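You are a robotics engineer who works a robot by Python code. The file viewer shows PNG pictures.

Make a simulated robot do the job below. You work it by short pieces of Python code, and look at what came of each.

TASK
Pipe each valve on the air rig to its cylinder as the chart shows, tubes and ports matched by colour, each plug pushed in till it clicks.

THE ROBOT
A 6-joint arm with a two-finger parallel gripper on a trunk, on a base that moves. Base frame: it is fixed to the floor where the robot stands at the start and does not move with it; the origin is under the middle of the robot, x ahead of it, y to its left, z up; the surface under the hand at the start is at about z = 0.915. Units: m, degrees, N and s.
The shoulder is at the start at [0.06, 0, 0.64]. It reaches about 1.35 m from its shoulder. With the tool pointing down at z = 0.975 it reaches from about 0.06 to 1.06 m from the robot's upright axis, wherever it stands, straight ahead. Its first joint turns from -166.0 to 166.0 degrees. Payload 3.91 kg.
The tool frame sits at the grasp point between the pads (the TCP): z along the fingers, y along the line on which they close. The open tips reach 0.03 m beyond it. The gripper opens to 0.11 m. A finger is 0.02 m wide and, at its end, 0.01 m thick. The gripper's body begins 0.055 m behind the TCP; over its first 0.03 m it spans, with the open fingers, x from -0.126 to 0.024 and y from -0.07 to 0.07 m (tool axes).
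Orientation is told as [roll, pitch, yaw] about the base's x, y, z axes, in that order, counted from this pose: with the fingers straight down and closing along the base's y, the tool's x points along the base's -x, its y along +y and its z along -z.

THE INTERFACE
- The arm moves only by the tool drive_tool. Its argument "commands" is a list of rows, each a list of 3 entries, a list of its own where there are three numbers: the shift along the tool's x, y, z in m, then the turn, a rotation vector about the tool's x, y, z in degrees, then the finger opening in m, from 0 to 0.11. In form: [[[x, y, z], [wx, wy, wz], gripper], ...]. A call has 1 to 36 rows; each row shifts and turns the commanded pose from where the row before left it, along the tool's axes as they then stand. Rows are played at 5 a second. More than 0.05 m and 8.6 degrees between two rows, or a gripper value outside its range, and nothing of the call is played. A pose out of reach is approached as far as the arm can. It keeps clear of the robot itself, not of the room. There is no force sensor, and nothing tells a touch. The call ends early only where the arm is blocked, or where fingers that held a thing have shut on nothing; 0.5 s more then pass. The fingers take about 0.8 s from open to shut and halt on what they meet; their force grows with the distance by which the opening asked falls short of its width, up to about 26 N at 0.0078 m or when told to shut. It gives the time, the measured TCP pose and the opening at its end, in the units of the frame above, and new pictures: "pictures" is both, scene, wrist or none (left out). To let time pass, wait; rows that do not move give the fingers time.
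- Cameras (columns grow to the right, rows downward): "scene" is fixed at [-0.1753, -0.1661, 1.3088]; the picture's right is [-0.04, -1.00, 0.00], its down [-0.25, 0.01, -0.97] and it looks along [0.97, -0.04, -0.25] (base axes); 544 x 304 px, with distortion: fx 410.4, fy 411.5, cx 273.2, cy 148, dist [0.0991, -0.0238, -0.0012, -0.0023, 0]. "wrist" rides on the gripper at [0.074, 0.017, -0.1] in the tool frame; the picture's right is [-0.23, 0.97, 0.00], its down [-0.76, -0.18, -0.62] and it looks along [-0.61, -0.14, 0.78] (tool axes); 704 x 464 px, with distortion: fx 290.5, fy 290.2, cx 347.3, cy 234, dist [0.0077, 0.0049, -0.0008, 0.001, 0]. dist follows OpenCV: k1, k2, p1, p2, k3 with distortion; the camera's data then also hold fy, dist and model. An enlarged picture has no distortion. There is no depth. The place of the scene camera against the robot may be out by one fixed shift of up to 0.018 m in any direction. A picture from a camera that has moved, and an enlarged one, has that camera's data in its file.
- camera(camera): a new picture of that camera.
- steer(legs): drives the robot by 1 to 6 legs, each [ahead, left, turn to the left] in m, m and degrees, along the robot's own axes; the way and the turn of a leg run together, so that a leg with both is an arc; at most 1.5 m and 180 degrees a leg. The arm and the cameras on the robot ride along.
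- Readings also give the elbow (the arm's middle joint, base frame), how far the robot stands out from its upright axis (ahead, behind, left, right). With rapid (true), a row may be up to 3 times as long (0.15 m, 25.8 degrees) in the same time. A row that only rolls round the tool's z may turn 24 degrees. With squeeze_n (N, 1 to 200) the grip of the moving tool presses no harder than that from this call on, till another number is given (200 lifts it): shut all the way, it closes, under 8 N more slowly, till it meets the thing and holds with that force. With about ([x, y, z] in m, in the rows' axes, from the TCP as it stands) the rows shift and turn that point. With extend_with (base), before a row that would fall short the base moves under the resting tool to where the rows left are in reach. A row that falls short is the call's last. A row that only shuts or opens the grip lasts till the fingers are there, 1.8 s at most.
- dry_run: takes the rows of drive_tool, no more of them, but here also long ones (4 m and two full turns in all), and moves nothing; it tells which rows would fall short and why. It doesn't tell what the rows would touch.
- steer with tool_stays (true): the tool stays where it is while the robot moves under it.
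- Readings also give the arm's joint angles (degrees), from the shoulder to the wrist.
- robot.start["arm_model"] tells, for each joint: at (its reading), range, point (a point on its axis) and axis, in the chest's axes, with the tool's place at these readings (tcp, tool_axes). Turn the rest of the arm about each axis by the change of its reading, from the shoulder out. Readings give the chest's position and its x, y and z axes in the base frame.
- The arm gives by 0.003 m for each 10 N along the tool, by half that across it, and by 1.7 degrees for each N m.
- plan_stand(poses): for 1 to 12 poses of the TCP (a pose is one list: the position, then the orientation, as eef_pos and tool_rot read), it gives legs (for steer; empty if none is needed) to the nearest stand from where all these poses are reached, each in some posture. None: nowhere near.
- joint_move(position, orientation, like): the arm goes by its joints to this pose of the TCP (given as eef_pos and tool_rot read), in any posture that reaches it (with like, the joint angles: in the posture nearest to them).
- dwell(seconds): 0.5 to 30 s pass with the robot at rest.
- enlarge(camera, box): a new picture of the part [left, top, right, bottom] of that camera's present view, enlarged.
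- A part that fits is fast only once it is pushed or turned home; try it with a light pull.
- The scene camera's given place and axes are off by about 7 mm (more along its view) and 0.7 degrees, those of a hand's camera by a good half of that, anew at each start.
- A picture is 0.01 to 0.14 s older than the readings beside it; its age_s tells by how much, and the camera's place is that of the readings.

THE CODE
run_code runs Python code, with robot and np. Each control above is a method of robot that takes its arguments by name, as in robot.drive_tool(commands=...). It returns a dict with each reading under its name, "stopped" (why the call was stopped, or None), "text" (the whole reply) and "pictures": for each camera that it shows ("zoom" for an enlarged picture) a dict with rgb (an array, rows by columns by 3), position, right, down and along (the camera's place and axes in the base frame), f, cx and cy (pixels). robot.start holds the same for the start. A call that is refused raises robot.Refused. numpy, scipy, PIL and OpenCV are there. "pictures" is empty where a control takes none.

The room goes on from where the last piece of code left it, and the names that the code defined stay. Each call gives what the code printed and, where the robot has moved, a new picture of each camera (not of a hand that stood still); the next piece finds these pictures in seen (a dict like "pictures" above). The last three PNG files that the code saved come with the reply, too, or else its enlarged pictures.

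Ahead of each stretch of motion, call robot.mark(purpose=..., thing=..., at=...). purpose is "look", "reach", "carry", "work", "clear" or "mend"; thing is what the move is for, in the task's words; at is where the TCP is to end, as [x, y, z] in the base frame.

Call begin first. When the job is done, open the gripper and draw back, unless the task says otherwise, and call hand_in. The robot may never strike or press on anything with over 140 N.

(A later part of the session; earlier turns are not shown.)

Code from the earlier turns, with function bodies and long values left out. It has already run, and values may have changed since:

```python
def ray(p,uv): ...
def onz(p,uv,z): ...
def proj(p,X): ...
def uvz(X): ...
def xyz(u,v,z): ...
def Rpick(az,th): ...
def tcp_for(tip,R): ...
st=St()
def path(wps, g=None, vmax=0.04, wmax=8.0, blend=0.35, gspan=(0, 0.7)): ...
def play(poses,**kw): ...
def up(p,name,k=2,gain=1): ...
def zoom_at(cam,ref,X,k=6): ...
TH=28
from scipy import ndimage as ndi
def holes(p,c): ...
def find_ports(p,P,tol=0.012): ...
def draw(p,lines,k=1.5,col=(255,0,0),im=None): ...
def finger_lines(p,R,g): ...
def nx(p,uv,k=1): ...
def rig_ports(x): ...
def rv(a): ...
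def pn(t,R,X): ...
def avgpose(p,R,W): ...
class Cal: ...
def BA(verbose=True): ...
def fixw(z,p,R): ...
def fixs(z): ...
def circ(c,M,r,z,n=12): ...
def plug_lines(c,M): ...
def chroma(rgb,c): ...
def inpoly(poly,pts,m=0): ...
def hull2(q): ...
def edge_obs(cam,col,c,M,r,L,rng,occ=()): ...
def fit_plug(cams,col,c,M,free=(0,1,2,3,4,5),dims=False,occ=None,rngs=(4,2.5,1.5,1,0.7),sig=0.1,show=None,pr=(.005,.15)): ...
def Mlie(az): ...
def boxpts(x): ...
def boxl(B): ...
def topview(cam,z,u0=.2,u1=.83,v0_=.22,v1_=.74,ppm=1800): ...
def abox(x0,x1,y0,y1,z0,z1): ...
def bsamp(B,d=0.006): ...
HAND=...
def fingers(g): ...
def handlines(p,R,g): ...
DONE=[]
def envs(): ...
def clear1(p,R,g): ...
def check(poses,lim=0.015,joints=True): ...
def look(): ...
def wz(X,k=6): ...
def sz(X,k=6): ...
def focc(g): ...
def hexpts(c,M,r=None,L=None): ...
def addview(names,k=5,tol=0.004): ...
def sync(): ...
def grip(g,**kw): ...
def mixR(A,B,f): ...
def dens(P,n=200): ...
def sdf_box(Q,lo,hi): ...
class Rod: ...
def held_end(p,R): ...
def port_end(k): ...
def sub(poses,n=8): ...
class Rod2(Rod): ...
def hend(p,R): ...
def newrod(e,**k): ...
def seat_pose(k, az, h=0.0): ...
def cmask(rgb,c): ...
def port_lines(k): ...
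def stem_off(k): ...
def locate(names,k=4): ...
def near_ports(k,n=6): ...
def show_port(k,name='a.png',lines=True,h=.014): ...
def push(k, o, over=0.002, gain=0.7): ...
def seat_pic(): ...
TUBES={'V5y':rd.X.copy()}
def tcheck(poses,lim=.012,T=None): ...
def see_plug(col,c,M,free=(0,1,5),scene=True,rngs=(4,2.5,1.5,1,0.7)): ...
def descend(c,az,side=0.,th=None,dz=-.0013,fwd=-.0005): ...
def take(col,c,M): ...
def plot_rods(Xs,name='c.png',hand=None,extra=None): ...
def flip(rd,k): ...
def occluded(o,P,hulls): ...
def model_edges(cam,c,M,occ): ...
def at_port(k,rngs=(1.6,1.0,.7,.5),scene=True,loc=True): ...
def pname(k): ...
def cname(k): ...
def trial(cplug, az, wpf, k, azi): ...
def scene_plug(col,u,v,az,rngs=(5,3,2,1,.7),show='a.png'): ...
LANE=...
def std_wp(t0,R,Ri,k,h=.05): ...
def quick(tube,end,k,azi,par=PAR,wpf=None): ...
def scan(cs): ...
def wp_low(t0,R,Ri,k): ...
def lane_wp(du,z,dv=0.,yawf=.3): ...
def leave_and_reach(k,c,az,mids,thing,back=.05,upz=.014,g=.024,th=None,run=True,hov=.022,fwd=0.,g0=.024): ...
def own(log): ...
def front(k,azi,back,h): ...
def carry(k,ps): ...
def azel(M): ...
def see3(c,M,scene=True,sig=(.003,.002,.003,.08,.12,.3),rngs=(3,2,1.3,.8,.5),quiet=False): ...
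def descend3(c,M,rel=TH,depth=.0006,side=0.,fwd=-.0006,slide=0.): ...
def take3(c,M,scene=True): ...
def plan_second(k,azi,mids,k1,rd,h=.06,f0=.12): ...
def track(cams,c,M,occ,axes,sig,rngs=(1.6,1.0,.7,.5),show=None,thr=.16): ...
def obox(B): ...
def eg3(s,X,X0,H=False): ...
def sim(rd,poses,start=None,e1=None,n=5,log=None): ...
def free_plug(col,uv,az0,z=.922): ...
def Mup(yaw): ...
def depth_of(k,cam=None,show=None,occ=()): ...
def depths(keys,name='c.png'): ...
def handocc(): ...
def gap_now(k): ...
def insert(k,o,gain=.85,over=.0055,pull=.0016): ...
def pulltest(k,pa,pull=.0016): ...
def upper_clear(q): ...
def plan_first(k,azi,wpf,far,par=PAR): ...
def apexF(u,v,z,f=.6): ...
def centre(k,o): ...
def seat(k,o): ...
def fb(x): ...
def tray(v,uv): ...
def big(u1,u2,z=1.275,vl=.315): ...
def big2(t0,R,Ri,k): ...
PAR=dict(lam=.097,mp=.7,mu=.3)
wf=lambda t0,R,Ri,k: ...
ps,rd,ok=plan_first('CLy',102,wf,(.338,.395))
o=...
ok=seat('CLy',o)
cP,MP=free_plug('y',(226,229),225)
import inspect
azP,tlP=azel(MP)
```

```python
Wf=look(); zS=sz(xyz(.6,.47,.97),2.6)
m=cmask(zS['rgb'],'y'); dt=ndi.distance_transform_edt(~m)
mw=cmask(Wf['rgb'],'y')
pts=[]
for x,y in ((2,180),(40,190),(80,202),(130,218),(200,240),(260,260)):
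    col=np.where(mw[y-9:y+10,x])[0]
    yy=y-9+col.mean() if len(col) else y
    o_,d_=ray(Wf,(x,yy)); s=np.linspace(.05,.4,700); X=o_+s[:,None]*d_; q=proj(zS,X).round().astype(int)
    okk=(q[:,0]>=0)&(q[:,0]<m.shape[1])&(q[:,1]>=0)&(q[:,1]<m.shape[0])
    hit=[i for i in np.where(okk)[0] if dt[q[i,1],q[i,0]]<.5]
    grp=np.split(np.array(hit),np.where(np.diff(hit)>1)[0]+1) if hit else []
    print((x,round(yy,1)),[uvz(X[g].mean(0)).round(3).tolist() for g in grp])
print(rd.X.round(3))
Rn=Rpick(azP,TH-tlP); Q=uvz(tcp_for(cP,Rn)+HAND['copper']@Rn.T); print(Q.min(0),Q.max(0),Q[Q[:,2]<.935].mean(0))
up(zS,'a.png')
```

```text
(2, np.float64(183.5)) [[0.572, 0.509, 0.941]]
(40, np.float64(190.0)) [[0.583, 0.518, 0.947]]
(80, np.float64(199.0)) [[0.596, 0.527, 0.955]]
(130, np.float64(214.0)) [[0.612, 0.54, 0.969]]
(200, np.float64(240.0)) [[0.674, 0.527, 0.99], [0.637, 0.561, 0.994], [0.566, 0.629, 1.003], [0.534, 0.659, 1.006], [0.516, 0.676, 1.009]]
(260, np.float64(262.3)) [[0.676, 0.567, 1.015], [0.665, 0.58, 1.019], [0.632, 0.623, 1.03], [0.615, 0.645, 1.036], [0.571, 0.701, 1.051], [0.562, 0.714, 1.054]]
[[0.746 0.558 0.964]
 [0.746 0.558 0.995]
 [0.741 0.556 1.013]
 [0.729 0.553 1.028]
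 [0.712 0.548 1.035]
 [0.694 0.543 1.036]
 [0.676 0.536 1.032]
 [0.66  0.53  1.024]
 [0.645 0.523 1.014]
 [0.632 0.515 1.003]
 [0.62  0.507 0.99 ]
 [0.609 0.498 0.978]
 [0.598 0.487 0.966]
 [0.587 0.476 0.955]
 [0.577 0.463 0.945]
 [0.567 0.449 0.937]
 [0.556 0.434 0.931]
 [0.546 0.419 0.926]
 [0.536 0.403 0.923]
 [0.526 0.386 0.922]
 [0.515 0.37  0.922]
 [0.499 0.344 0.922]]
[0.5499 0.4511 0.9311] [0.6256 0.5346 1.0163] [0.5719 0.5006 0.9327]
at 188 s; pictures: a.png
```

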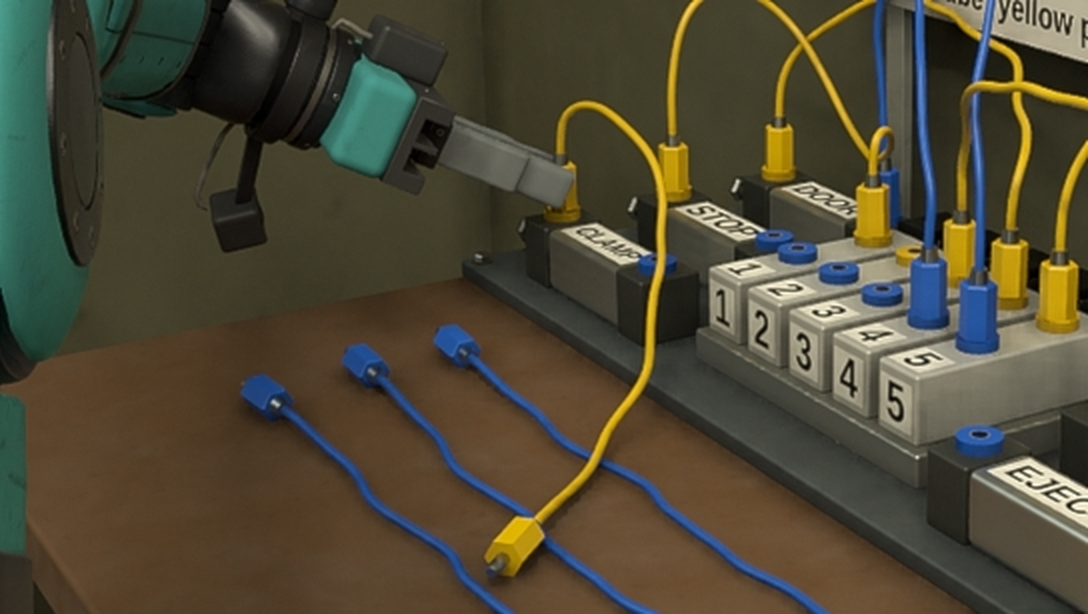

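```python
ok=leave_and_reach('CLy',cP,azP,[(.72,.46,1.04,.15),(.57,.37,1.04,.65)],'other plug of the yellow tube in CLAMP',back=.045,upz=.02,g0=.023,th=TH-tlP)
if ok: c,M=see3(cP,MP)
zC=st.zC; m=cmask(zC['rgb'],'b'); ys,xs=np.nonzero(m[::4,::4]); P=np.array([onz(zC,(x*4,y*4),.917) for x,y in zip(xs,ys)])
Rn=Rpick(azel(M)[0],0); L=(P-cP)@Rn; sel=(np.abs(L[:,1])<.024)&(np.abs(L[:,0])<.03)
for lo in np.arange(-.024,.024,.006):
    s=sel&(L[:,1]>lo)&(L[:,1]<lo+.006)
    print(round(lo*1000),[(round(L[s&b,0].min()*1000),round(L[s&b,0].max()*1000)) for b in (L[:,0]<0,L[:,0]>0) if (s&b).any()])
```

```text
rows 16 near: {'fing/CL': (13.6, 0), 'fing/portCLy': (9.6, 0), 'fing/plugCLy': (1.4, 0)}
 q min [-10.   4.  82. -65.  74.   8.] max [ 12.  22.  95.   4. 104.  97.] step [3. 3. 2. 7. 3. 7.]
tubes: {'copper/cur': [(14, 11), (15, 0)]}
at grip {('copper', 'table'): 14.8, ('copper', 'plate'): 17.1, ('fing', 'table'): 1.2}
t 188.8 tip [0.746  0.5588 0.979 ] err mm [-0.6  2.   1.4] rot err [-0.24  0.04  0.39] gap 0.0227 q [-6.8, 21.3, 0.0, 82.2, -64.7, 73.5, 97.2]
t 192.4 tip [0.4788 0.4    0.9406] err mm [ 0.9  3.  -2.1] rot err [-0.04 -0.49 -0.11] gap 0.0227 q [11.9, 7.0, 0.0, 94.9, 3.4, 104.0, 7.3]
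plug [0.4785 0.3965 0.921 ] az,tilt [228.2  -0.9] roll 0.5 [153, 162] 0.95 | in tool [-6.7  3.1 49.5] [ 0.903 -0.025  0.429]
-24 [(-8, -2), (0, 1)]
-18 [(-12, -4)]
-12 [(-17, -9)]
-6 [(-23, -17)]
0 [(26, 29)]
6 [(22, 30)]
12 [(14, 25)]
18 [(6, 18)]
at 192 s; pictures: scene, wrist, a.png
```

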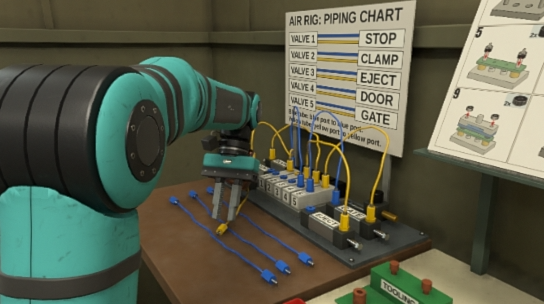

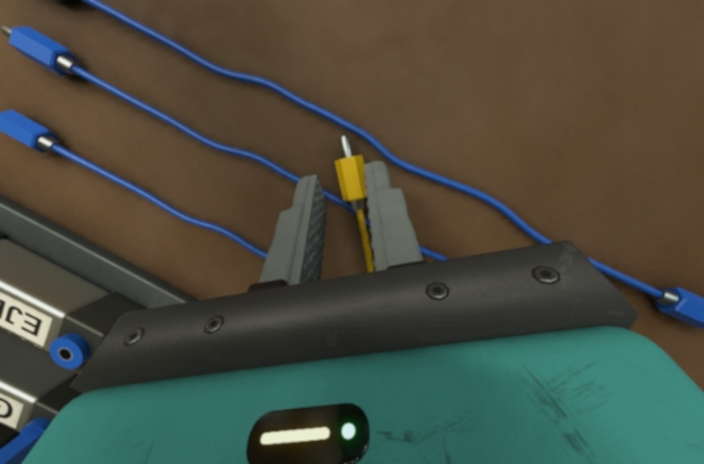

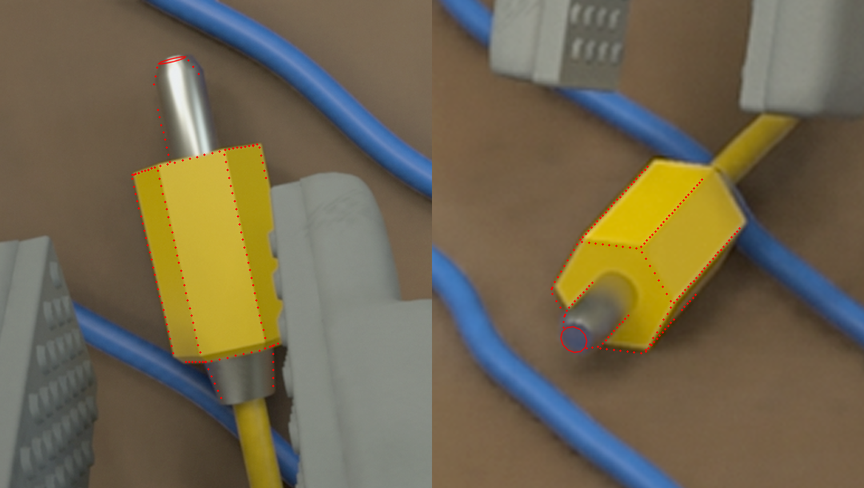

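```python
descend3(c,M,depth=.0004,fwd=-.001,slide=.010)
ok=take3(c,M); print(ok)
```

```text
rows 5 near: {'fing/table': (0.7, 2)}
t 193.7 tip [0.4796 0.399  0.9215] err mm [0.4 1.7 0.9] rot err [ 0.12 -0.08 -0.39] gap 0.0227 q [11.4, 8.2, 0.0, 96.0, 3.0, 104.2, 6.0]
plug [0.4788 0.3972 0.9215] az,tilt [229.1   0.7] roll -0.5 [180, 148] 0.96 | in tool [ 1.6  0.2 31.1] [0.87  0.022 0.492]
t 194.6 tip [0.4798 0.3986 0.9216] err mm [0.6 1.3 1.1] rot err [ 0.07  0.02 -0.3 ] gap 0.0148 q [11.4, 8.2, 0.0, 96.0, 3.0, 104.2, 6.0]
plug [0.4791 0.397  0.9214] az,tilt [229.1   0.3] roll -0.1 [137, 153] 0.96 | in tool [ 1.2  0.2 31.1] [0.874 0.022 0.486]
True
at 195 s; pictures: scene, wrist, a.png
```

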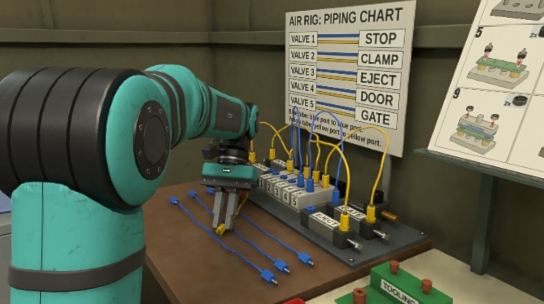

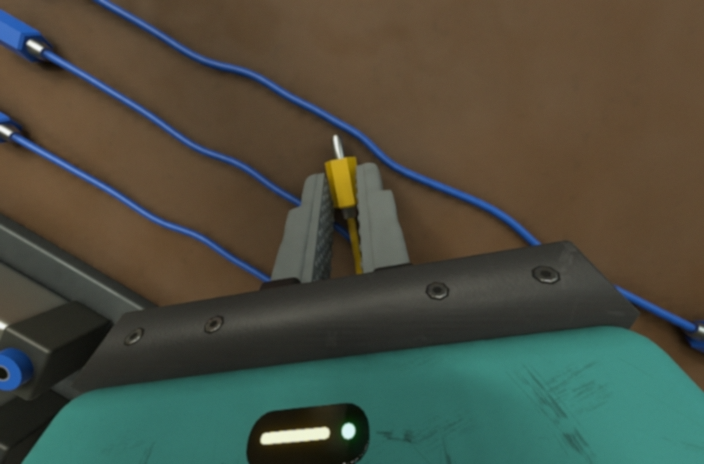

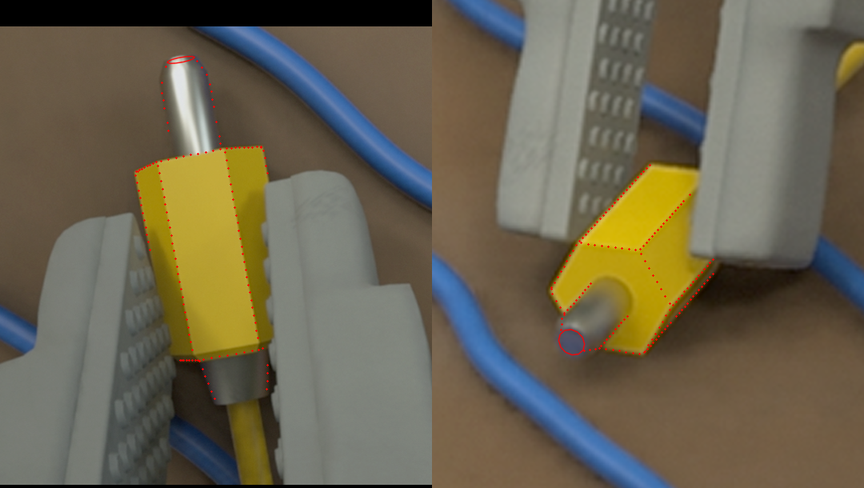

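```python
TUBES.pop('cur',None)
for azi in (90,):
    ps,r3,ok=plan_second('V2y',azi,[(.535,.5,1.035,.85),(.549,.615,1.025,1)],'CLy',rd,h=.04); print(ok)
```

```text
rows 17 near: {'fing/table': (8.5, 0), 'fing/plugV3y': (9.5, 15), 'fing/plugV1y': (9.9, 15), 'fing/valves': (8.2, 16), 'fing/vports': (2.2, 16)}
 q min [  2.  -3.  95. -66.  48.   6.] max [ 11.   8. 102.   3. 104.  88.] step [2. 2. 2. 7. 5. 8.]
tubes: {'copper/DOb': [(15, 4), (16, -1)]}
own tube near {'copper': [0, 1, 16, 17, 18]}
max span 0.299 start 0.301 twist -92
True
at 195 s; pictures: c.png
```

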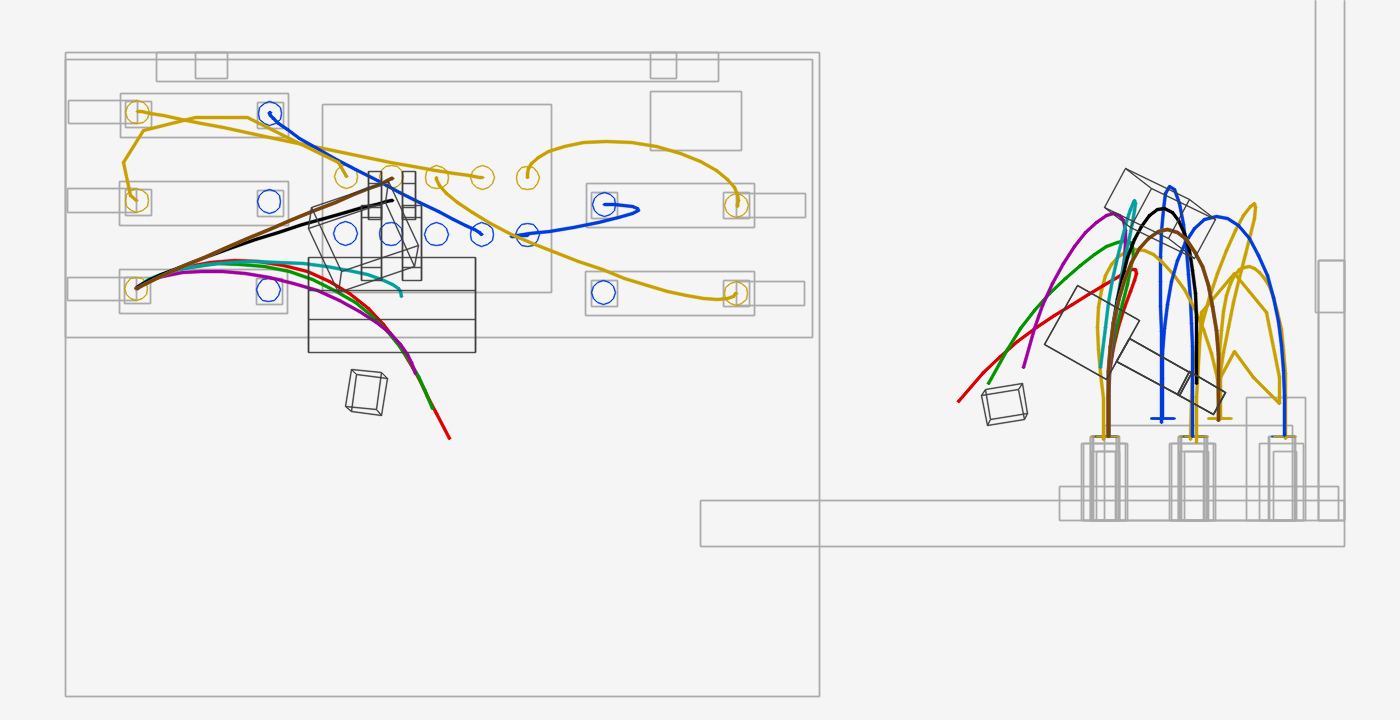

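```python
o=carry('V2y',ps)
```

```text
t 198.3 tip [0.5457 0.6437 1.0091] err mm [-3.3 -0.3 -0.9] rot err [0.06 0.21 0.15] gap 0.0147 q [9.0, 4.9, 0.0, 100.4, -64.4, 48.2, 85.0]
located by ['V2y', 'V2b', 'V1b', 'V3b', 'STb'] shift [-0.1  -0.34 -0.07] [ 0.01 -0.05  0.01] max res 0.7
in-hand change mm [-0.03 -0.47 -0.1 ] deg [ 1.1 -0.6 -0.2] [141, 66] 0.94
stem tip off [-3.13 -1.77  5.57] axis [ 0.013 -0.02  -1.   ]
at 198 s; pictures: scene, wrist, b.png, a.png
```

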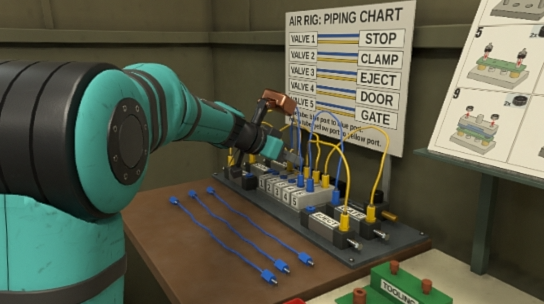

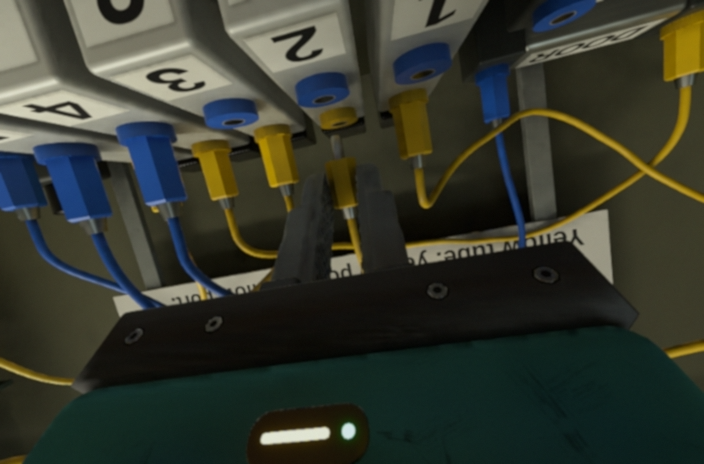

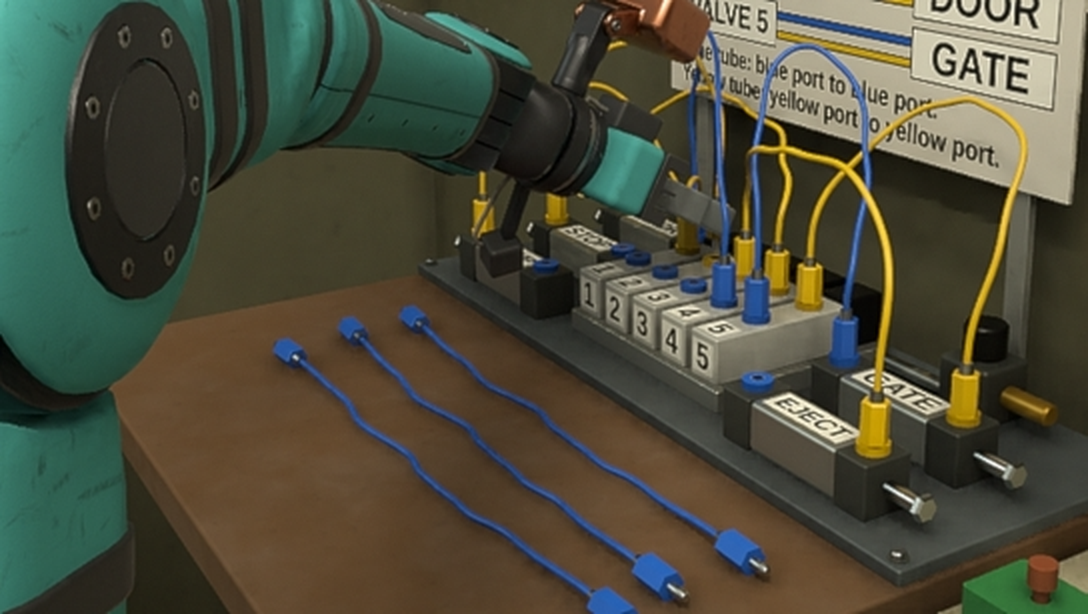

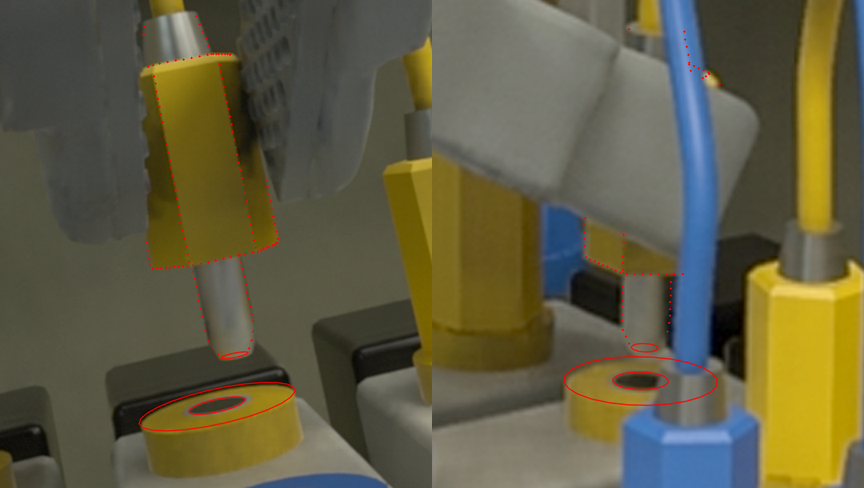

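```python
ok=seat('V2y',o); print(ok)
```

```text
t 199.2 tip [0.5494 0.644  1.0069] err mm [ 0.8 -0.4  0.6] rot err [-0.29  0.33 -0.12] gap 0.0147 q [8.7, 5.3, 0.0, 100.5, -66.0, 48.5, 86.1]
located by ['V2y', 'V2b', 'V3b', 'STb'] shift [ 0.16 -0.38 -0.82] [-0.   -0.06 -0.01] max res 0.3
in-hand change mm [ 0.06 -0.42  0.04] deg [ 0.9 -0.  -0.1] [139, 73] 0.94
stem tip off [ 0.8  -1.58  1.99] axis [ 0.003 -0.022 -1.   ]
t 199.9 tip [0.5493 0.6439 0.9999] err mm [ 0.1 -0.6  0.5] rot err [ 0.26 -0.54 -0.1 ] gap 0.0147 q [8.4, 5.5, 0.0, 101.6, -69.1, 48.4, 88.9]
stem tip off [ 0.1  -1.02 -3.74] axis [-0.004  0.006 -1.   ]
t 200.8 tip [0.5503 0.6433 0.9913] err mm [ 1.2 -1.2  4.8] rot err [ 0.34 -1.04  0.  ] gap 0.0147 q [8.4, 5.7, 0.0, 102.5, -70.6, 48.1, 90.7]
stem tip off [  0.52  -1.25 -12.24] axis [-0.003  0.014 -1.   ]
scene gap -0.15 [68] 0.79
t 201.4 tip [0.5504 0.6436 0.9912] err mm [ 1.3 -0.9 -2.3] rot err [ 0.27 -0.14 -0.16] gap 0.0147 q [8.5, 5.7, 0.0, 102.2, -69.2, 48.1, 89.4]
stem tip off [  0.8   -0.78 -12.43] axis [-0.004 -0.002 -1.   ]
scene gap -1.29 [74] 0.74
True
at 201 s; pictures: scene, wrist, a.png
```

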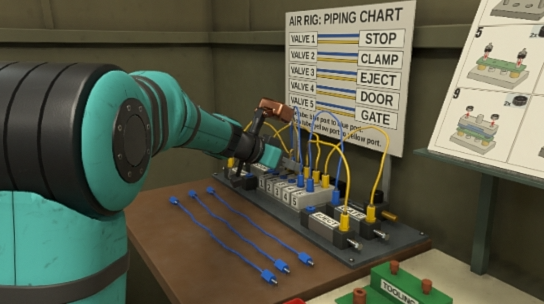

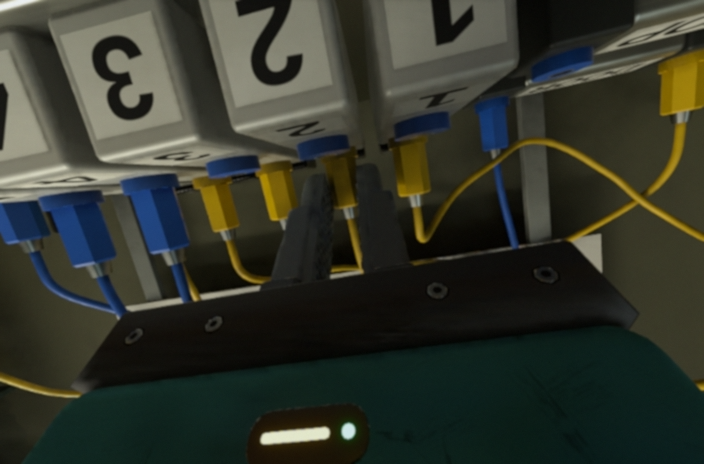

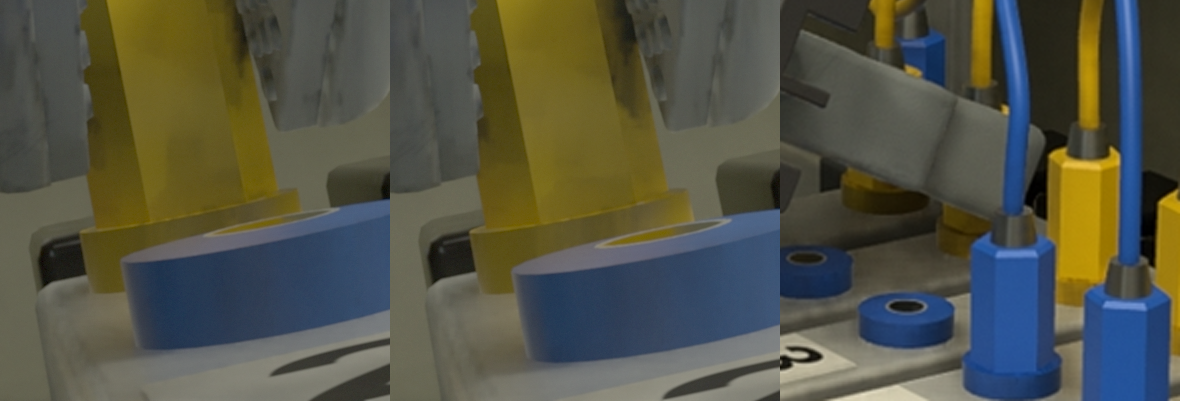

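```python
DONE.append('V2y'); TUBES['V2y']=r3.X.copy()
BN={}
for n,(u,v) in dict(B1=(.289,.469),B2=(.29,.4205),B3=(.278,.384)).items():
    BN[n]=scene_plug('b',u,v,180,show=None)
BF={}
for n,(u,v) in dict(B1=(.695,.473),B2=(.694,.424),B3=(.685,.371)).items():
    BF[n]=scene_plug('b',u,v,0,show=None)
cP,MP,azP=BN['B3']
leave_and_reach('V2y',cP,azP,[(.535,.53,1.035,.1),(.40,.43,1.03,.62)],'blue tube plug',back=.04,upz=.02,g0=.023,run=False)
print(LANE)
up(sz(xyz(.45,.43,.93),2.2),'a.png')
```

```text
scene plug [0.2897 0.4687 0.922 ] az 181.4 [55] 0.59 0.89
scene plug [0.2933 0.4196 0.922 ] az 179.8 [57] 1.1 0.82
scene plug [0.2783 0.384  0.922 ] az 178.7 [57] 1.54 0.72
scene plug [0.6904 0.4704 0.922 ] az 4.4 [48] 0.98 0.77
scene plug [0.6941 0.4229 0.922 ] az 4.9 [48] 1.06 0.83
scene plug [0.6789 0.3692 0.922 ] az 357.3 [50] 1.24 0.74
rows 18 near: {'fing/valves': (13.7, 0), 'fing/vports': (7.7, 0), 'fing/plugV3y': (6.3, 0), 'fing/plugV1y': (4.5, 0), 'fing/plugV2y': (2.6, 0)}
 q min [  3. -11. 102. -69.  48. -46.] max [ 16.   6. 113. -17.  96.  89.] step [ 2.  3.  2.  7.  5. 12.]
tubes: {}
at grip {('copper', 'table'): 11.8, ('fing', 'table'): 1.0}
{'Y1': ((0.339, 0.4936), (0.742, 0.496)), 'B1': ((0.289, 0.469), (0.695, 0.473)), 'B2': ((0.29, 0.4205), (0.694, 0.424)), 'Y3': ((0.338, 0.395), (0.744, 0.399)), 'B3': ((0.278, 0.384), (0.684, 0.368)), 'Y4': ((0.341, 0.335), (0.748, 0.343)), 'B4': ((0.283, 0.322), (0.693, 0.32)), 'Y5': ((0.34, 0.298), (0.744, 0.302)), 'B5': ((0.277, 0.285), (0.681, 0.278))}
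at 201 s; pictures: a.png
```

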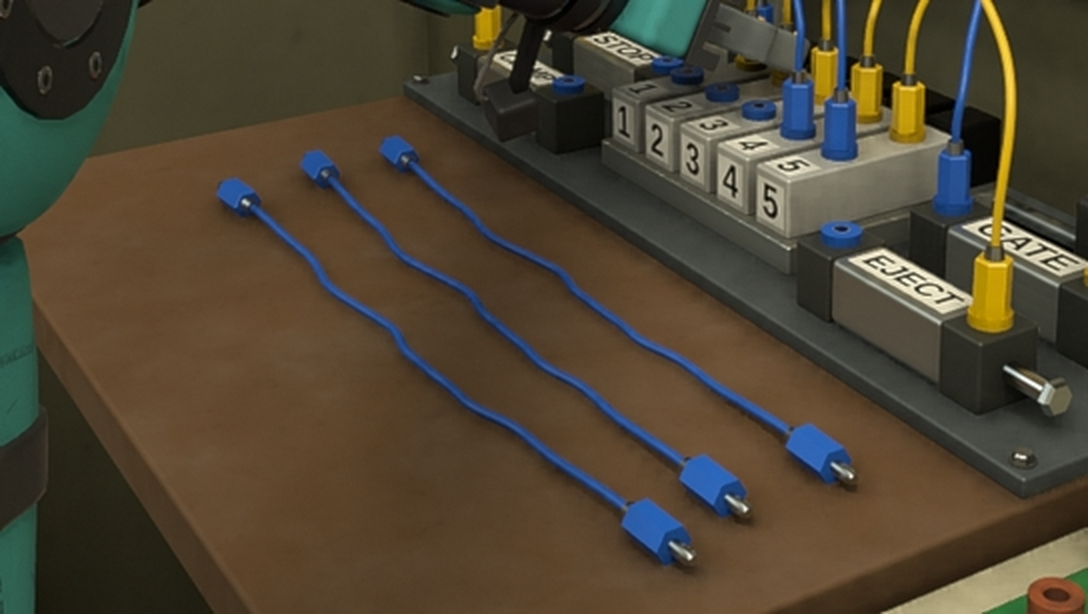

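```python
LANE['B1']=((.2897,.4687),(.694,.472)); LANE['B2']=((.292,.42),(.694,.423)); LANE['B3']=((.278,.384),(.683,.37))
import time; t=time.time()
for tb in ('B3','B2','B1'):
    for end,k,azi in ((0,'EJb',85),(1,'V3b',92),(0,'V1b',90),(0,'V2b',90),(1,'STb',98),(1,'CLb',98)):
        print(quick(tb,end,k,azi,PAR)[1])
print(time.time()-t)
```

```text
B3 N->EJb: (0.659,0.380) az 320 moved 26 clr 27
B3 F->V3b: (0.284,0.386) az 233 moved 6 clr 16
B3 N->V1b: (0.687,0.358) az 264 moved 12 clr 21
B3 N->V2b: (0.684,0.361) az 274 moved 9 clr 11
B3 F->STb: (0.374,0.428) az 222 moved 105 clr 3
B3 F->CLb: (0.349,0.406) az 213 moved 74 clr 42
B2 N->EJb: (0.678,0.429) az 327 moved 17 clr -10
B2 F->V3b: (0.292,0.420) az 242 moved 0 clr -15
B2 N->V1b: (0.706,0.408) az 260 moved 19 clr -15
B2 N->V2b: (0.700,0.410) az 281 moved 14 clr -16
B2 F->STb: (0.362,0.449) az 218 moved 75 clr -4
B2 F->CLb: (0.340,0.434) az 209 moved 50 clr 23
B1 N->EJb: (0.683,0.475) az 333 moved 11 clr -30
B1 F->V3b: (0.295,0.464) az 207 moved 7 clr 1
B1 N->V1b: (0.702,0.452) az 323 moved 21 clr -11
B1 N->V2b: (0.695,0.455) az 318 moved 17 clr -13
B1 F->STb: (0.345,0.485) az 208 moved 57 clr -13
B1 F->CLb: (0.330,0.476) az 202 moved 40 clr 1
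27.637105703353882
at 201 s; pictures: none, as the robot has not moved
```

```python
cP,MP,azP=BN['B3']
ok=leave_and_reach('V2y',cP,azP,[(.535,.53,1.035,.1),(.40,.43,1.03,.62)],'plug of a blue tube',back=.04,upz=.02,g0=.023)
if ok: c,M,az=see_plug('b',cP,MP,scene=False)
depths(['V2y','CLy'])
up(sz(xyz(.55,.6,1.03),2.4),'b.png')
```

```text
rows 18 near: {'fing/valves': (13.7, 0), 'fing/vports': (7.7, 0), 'fing/plugV3y': (6.3, 0), 'fing/plugV1y': (4.5, 0), 'fing/plugV2y': (2.6, 0)}
 q min [  3. -11. 102. -69.  48. -46.] max [ 16.   6. 113. -17.  96.  89.] step [ 2.  3.  2.  7.  5. 12.]
tubes: {}
at grip {('copper', 'table'): 11.8, ('fing', 'table'): 1.0}
t 201.9 tip [0.5505 0.6458 0.9925] err mm [0.7 1.8 1. ] rot err [-0.09  0.11 -0.05] gap 0.0226 q [8.6, 5.6, 0.0, 102.0, -68.8, 48.1, 88.9]
t 206.0 tip [0.2768 0.3849 0.9424] err mm [-1.5  0.9 -0.3] rot err [ 0.16 -0.1   0.07] gap 0.0226 q [15.8, -10.2, 0.0, 113.4, -20.5, 95.9, -46.3]
wrist [0.2783 0.3836 0.922 ] az 177.2 [39] 0.12 1.0
tip now [0.2776 0.385  0.9426]
V2y gap mm 0.04 [174] 0.76
CLy gap mm -0.1 [132] 0.76
at 206 s; pictures: scene, wrist, a.png, c.png, b.png
```

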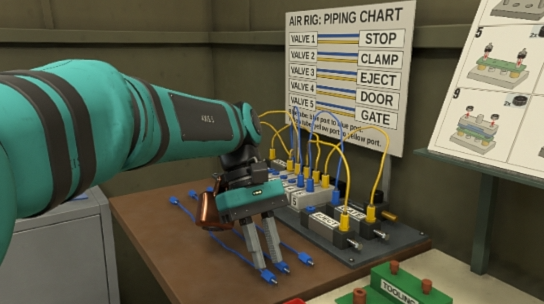

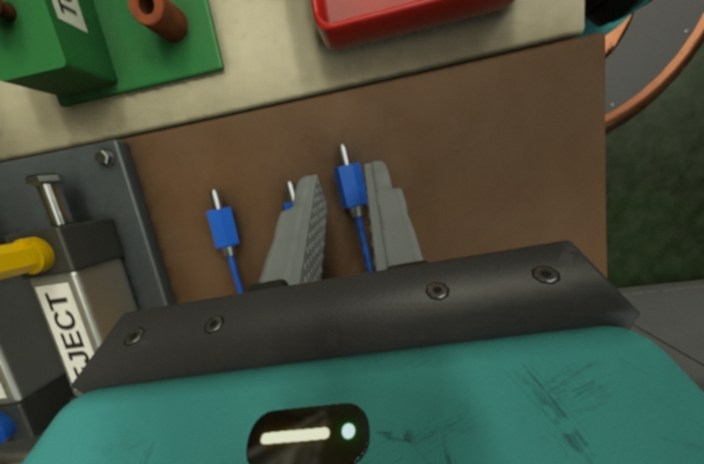

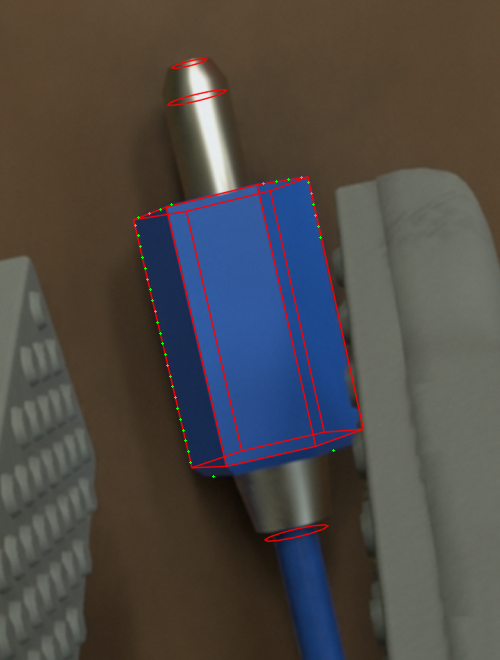

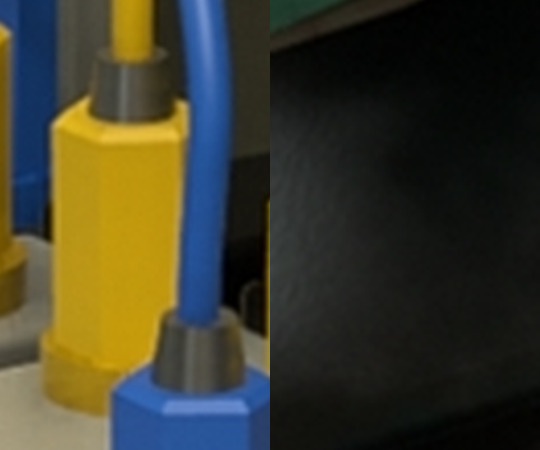

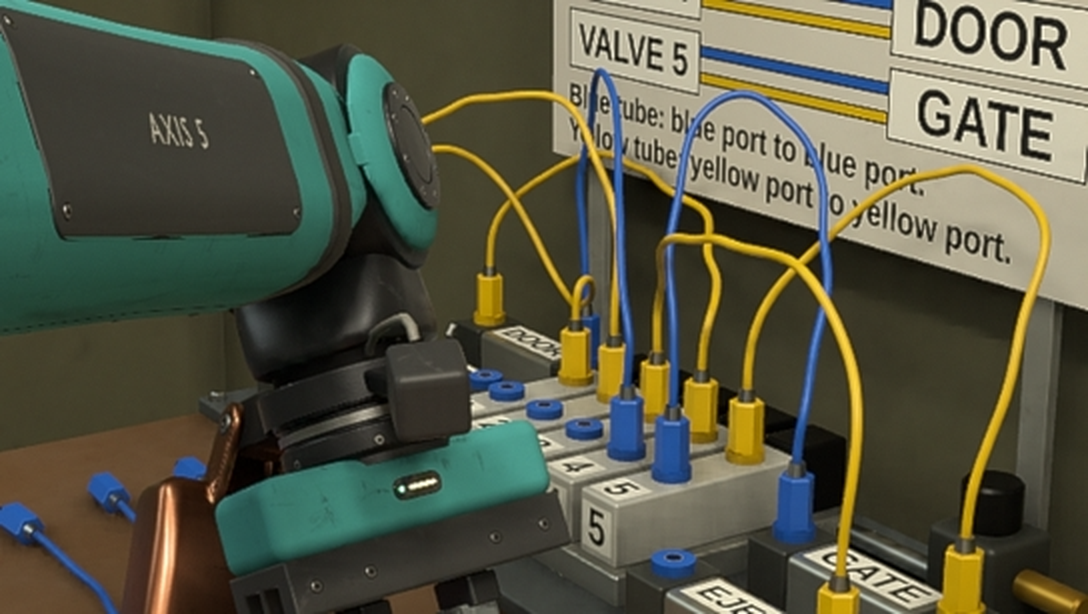

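```python
descend(c,az,dz=-.0009,fwd=-.001); ok=take('b',c,M); print(ok)
if ok:
    ps,rd,ok=plan_first('EJb',88,std_wp,(.683,.37))
    plot_rods([rd.X],hand=ps[-1])
```

```text
rows 3 near: {'fing/table': (1.4, 2)}
t 206.9 tip [0.2809 0.3837 0.9216] err mm [1.6 0.1 0.5] rot err [0.13 0.   0.13] gap 0.0226 q [15.2, -9.9, 0.0, 115.4, -20.7, 93.5, -46.2]
plug in tool [ 2.6679  0.0081 30.5808] axis [0.8833 0.0018 0.4688] [59] 1.0 tip [0.2812 0.3839 0.9213]
t 207.4 tip [0.2807 0.3838 0.9215] err mm [1.4 0.2 0.4] rot err [0.08 0.   0.04] gap 0.0146 q [15.2, -9.9, 0.0, 115.4, -20.7, 93.5, -46.3]
True
rows 18 near: {'fing/table': (9.1, 0), 'fing/portEJb': (4.6, 17)}
 q min [ 14. -19. 111. -70.  41. -46.] max [ 19. -10. 121. -16.  94.  88.] step [ 1.  2.  2. 10.  4. 15.]
tubes: {}
[(0.675, 0.37, 0.922, 356, 0), (0.674, 0.368, 0.922, 347, 0), (0.667, 0.37, 0.922, 336, 0), (0.656, 0.377, 0.922, 328, 0), (0.654, 0.38, 0.922, 320, 0), (0.654, 0.38, 0.922, 316, 0)]
END (array([0.654, 0.38 , 0.922]), 314, 0, -41)
{('copper', 'valves'): 19.5, ('copper', 'CL'): 29.0, ('copper', 'portCLb'): 36.8}
own tube near {}
at 207 s; pictures: scene, wrist, a.png, c.png
```

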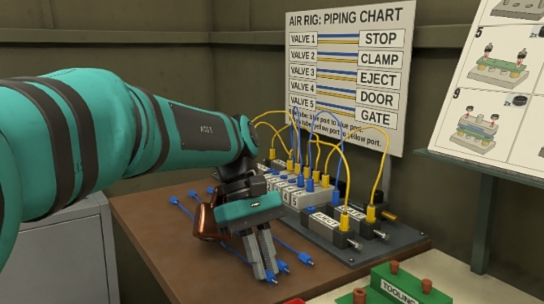

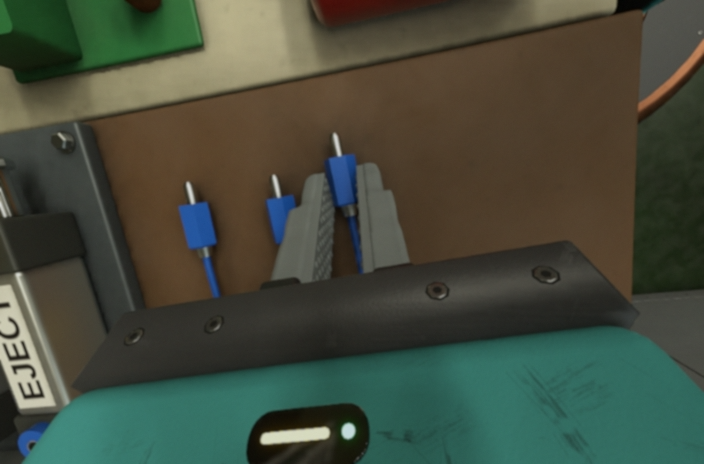

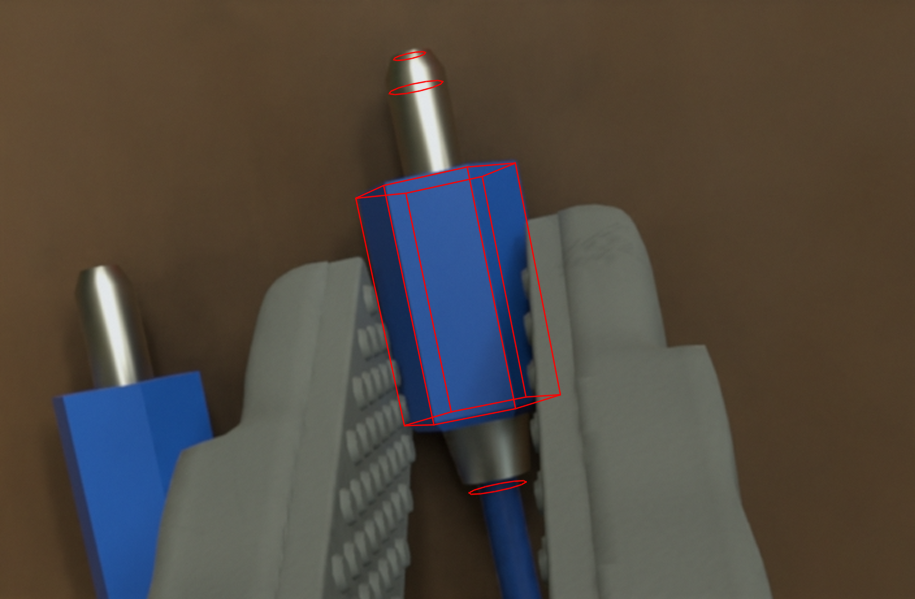

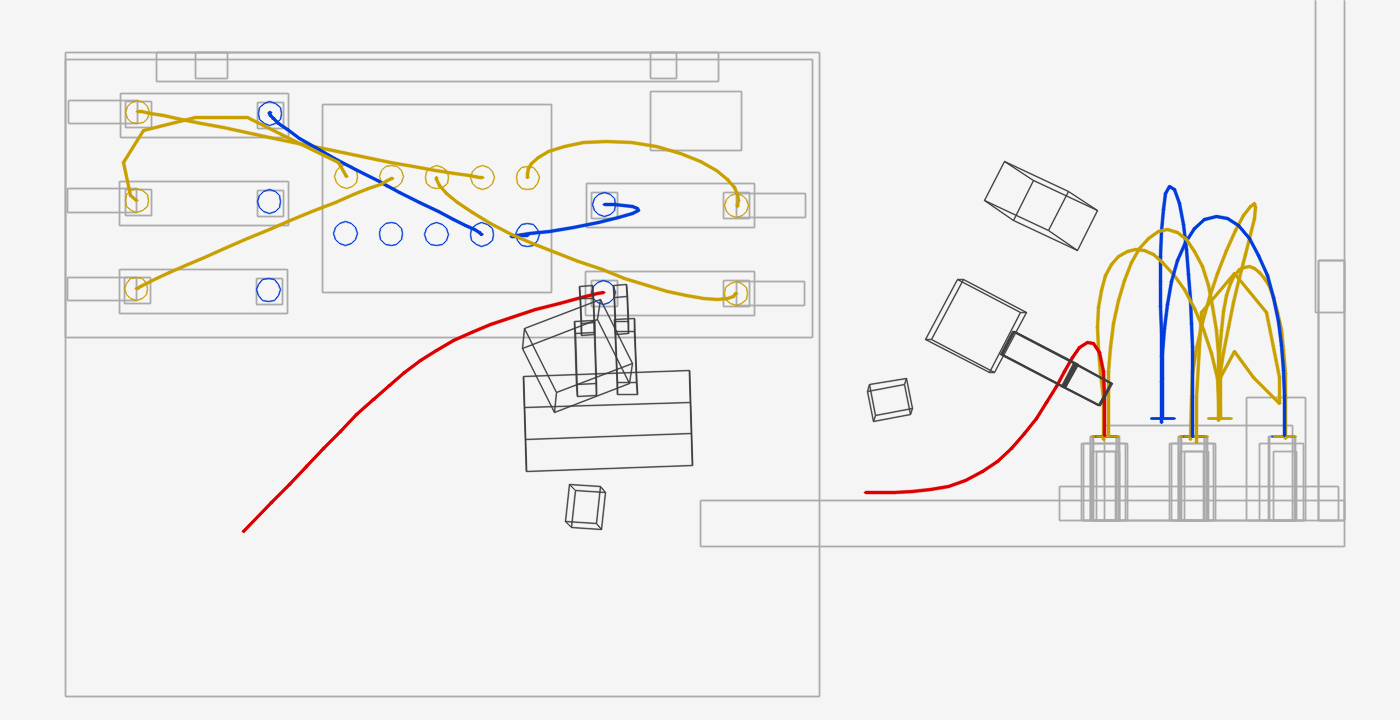

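```python
opts={}
for nm,w in dict(a=lambda t0,R,Ri,k:[(t0+xyz(.025,.01,.045),mixR(R,Ri,.12)),(xyz(.385,.48,1.01),mixR(R,Ri,.7))],
                 b=lambda t0,R,Ri,k:[(t0+xyz(.03,.0,.045),mixR(R,Ri,.12)),(xyz(.41,.45,1.01),mixR(R,Ri,.65))],
                 c=lambda t0,R,Ri,k:[(t0+xyz(.02,.02,.045),mixR(R,Ri,.12)),(xyz(.37,.52,1.005),mixR(R,Ri,.75))]).items():
    print(nm); opts[nm]=plan_first('EJb',88,w,(.683,.37))
```

```text
a
rows 18 near: {'fing/table': (7.1, 0), 'fing/portEJb': (4.6, 17)}
 q min [ 13. -15. 110. -70.  41. -46.] max [ 16. -10. 121. -16.  94.  88.] step [ 1.  1.  2.  9.  4. 14.]
tubes: {}
[(0.698, 0.369, 0.922, 1, 0), (0.701, 0.363, 0.922, 343, 0), (0.7, 0.36, 0.922, 333, 0), (0.697, 0.363, 0.922, 325, 0), (0.676, 0.379, 0.922, 322, 0), (0.668, 0.384, 0.922, 324, 0)]
END (array([0.668, 0.384, 0.922]), 323, 0, -38)
{('copper', 'valves'): 27.7, ('copper', 'CL'): 36.6, ('copper', 'portCLb'): 44.4}
own tube near {}
b
rows 18 near: {'fing/table': (7.1, 0), 'fing/portEJb': (4.6, 17)}
 q min [ 10. -15. 110. -70.  41. -46.] max [ 15. -10. 121. -16.  94.  88.] step [ 1.  1.  2.  9.  4. 13.]
tubes: {}
[(0.706, 0.368, 0.922, 359, 0), (0.717, 0.362, 0.922, 344, 0), (0.715, 0.358, 0.922, 327, 0), (0.715, 0.357, 0.922, 323, 0), (0.686, 0.378, 0.922, 323, 0), (0.67, 0.389, 0.922, 324, 0)]
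END (array([0.67 , 0.389, 0.922]), 323, 0, -38)
{('copper', 'valves'): 22.7, ('copper', 'CL'): 31.5, ('copper', 'portCLb'): 39.2}
own tube near {}
c
rows 18 near: {'fing/table': (7.1, 0), 'fing/portEJb': (4.6, 17)}
 q min [ 14. -15. 110. -70.  41. -46.] max [ 19. -10. 121. -16.  94.  88.] step [ 1.  1.  2.  9.  5. 15.]
tubes: {}
[(0.69, 0.37, 0.922, 1, 0), (0.69, 0.363, 0.922, 340, 0), (0.685, 0.365, 0.922, 330, 0), (0.673, 0.374, 0.922, 322, 0), (0.666, 0.38, 0.922, 320, 0), (0.664, 0.381, 0.922, 322, 0)]
END (array([0.664, 0.381, 0.922]), 321, 0, -39)
{('copper', 'valves'): 27.7, ('copper', 'CL'): 37.0, ('copper', 'portCLb'): 44.8}
own tube near {}
at 207 s; pictures: none, as the robot has not moved
```

```python
ps,rd,ok=plan_first('EJb',88,lambda t0,R,Ri,k:[(t0+xyz(.022,.015,.045),mixR(R,Ri,.12)),(xyz(.375,.50,1.01),mixR(R,Ri,.75))],(.683,.37))
if ok: o=carry('EJb',ps)
```

```text
rows 18 near: {'fing/table': (7.1, 0), 'fing/portEJb': (4.6, 17)}
 q min [ 14. -16. 110. -70.  41. -46.] max [ 18. -10. 121. -16.  94.  88.] step [ 1.  1.  2.  9.  5. 14.]
tubes: {}
[(0.693, 0.37, 0.922, 1, 0), (0.694, 0.363, 0.922, 342, 0), (0.692, 0.362, 0.922, 334, 0), (0.683, 0.369, 0.922, 325, 0), (0.671, 0.379, 0.922, 321, 0), (0.666, 0.382, 0.922, 323, 0)]
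END (array([0.666, 0.382, 0.922]), 322, 0, -38)
{('copper', 'valves'): 28.2, ('copper', 'CL'): 37.2}
own tube near {}
t 212.1 tip [0.3839 0.5553 0.9976] err mm [-2.2 -0.8  0.6] rot err [-0.05 -0.26 -0.19] gap 0.0146 q [13.9, -12.5, 0.0, 119.9, -67.5, 41.3, 84.9]
no ports seen
in-hand change mm [0.04 0.08 0.24] deg [ 0.2 -0.2 -0.4] [137, 69] 0.99
stem tip off [-1.56 -0.13  7.05] axis [-0.006  0.002 -1.   ]
at 212 s; pictures: scene, wrist, b.png, a.png
```

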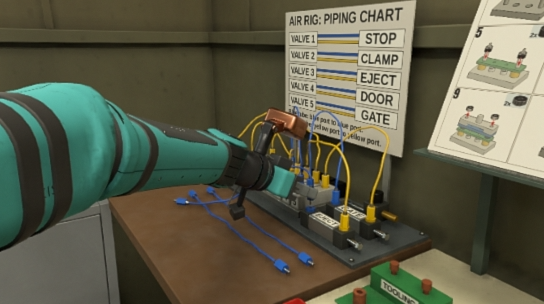

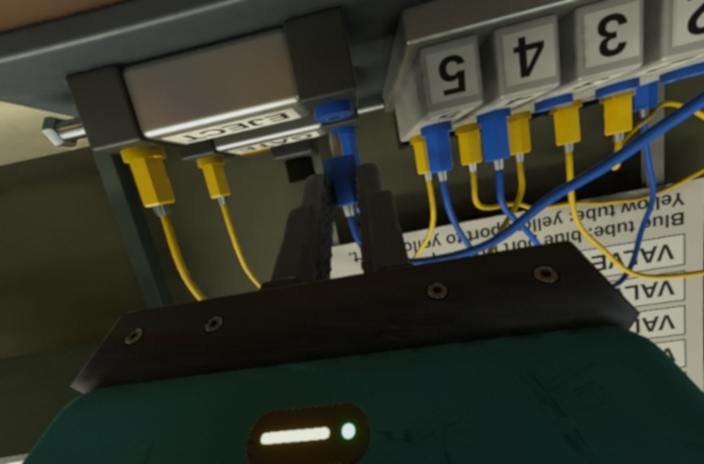

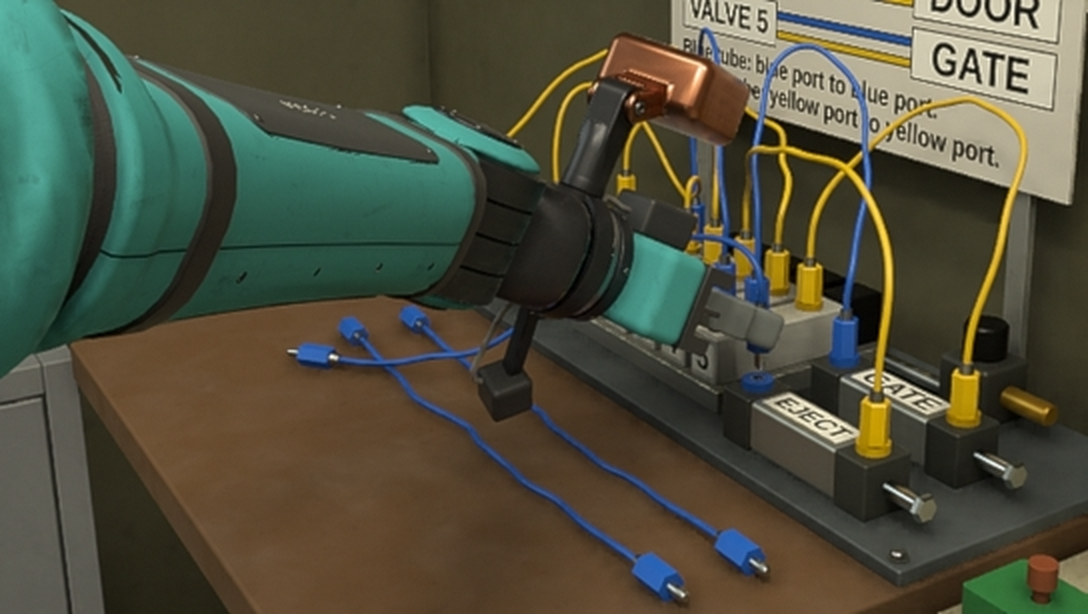

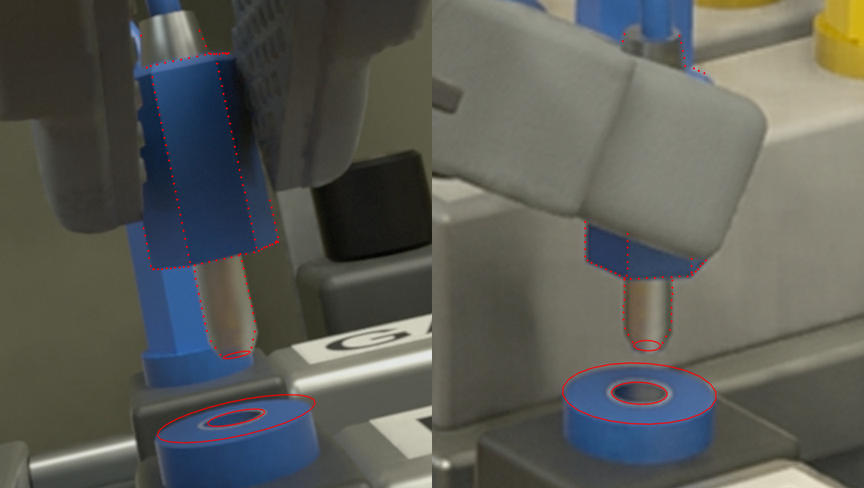

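```python
ok=seat('EJb',o); print(ok)
cP,MP=free_plug('b',(181,201),315)
```

```text
t 213.0 tip [0.3855 0.5551 0.9864] err mm [-0.3 -0.8 -0.2] rot err [-0.13 -0.19  0.04] gap 0.0146 q [13.7, -12.2, 0.0, 120.9, -69.2, 40.9, 87.1]
stem tip off [-0.25 -0.52 -3.6 ] axis [-0.005  0.004 -1.   ]
t 213.9 tip [0.3863 0.5564 0.9788] err mm [0.5 0.6 5.1] rot err [-0.14 -0.69  0.09] gap 0.0146 q [13.6, -12.0, 0.0, 121.9, -71.5, 40.6, 89.8]
stem tip off [  0.18   0.52 -11.9 ] axis [-0.004  0.015 -1.   ]
scene gap -0.33 [62] 0.95
t 214.5 tip [0.3863 0.5568 0.9789] err mm [ 0.5  0.9 -1.9] rot err [ 0.08  0.21 -0.01] gap 0.0146 q [13.7, -11.9, 0.0, 121.5, -69.6, 40.7, 87.9]
stem tip off [  0.01   0.16 -12.08] axis [-0.008 -0.002 -1.   ]
scene gap -0.26 [63] 0.89
True
free plug [0.663  0.3835 0.922 ] [322.1  -0.5] roll -0.6 [176] 0.94
at 215 s; pictures: scene, wrist, a.png, c.png, b.png
```

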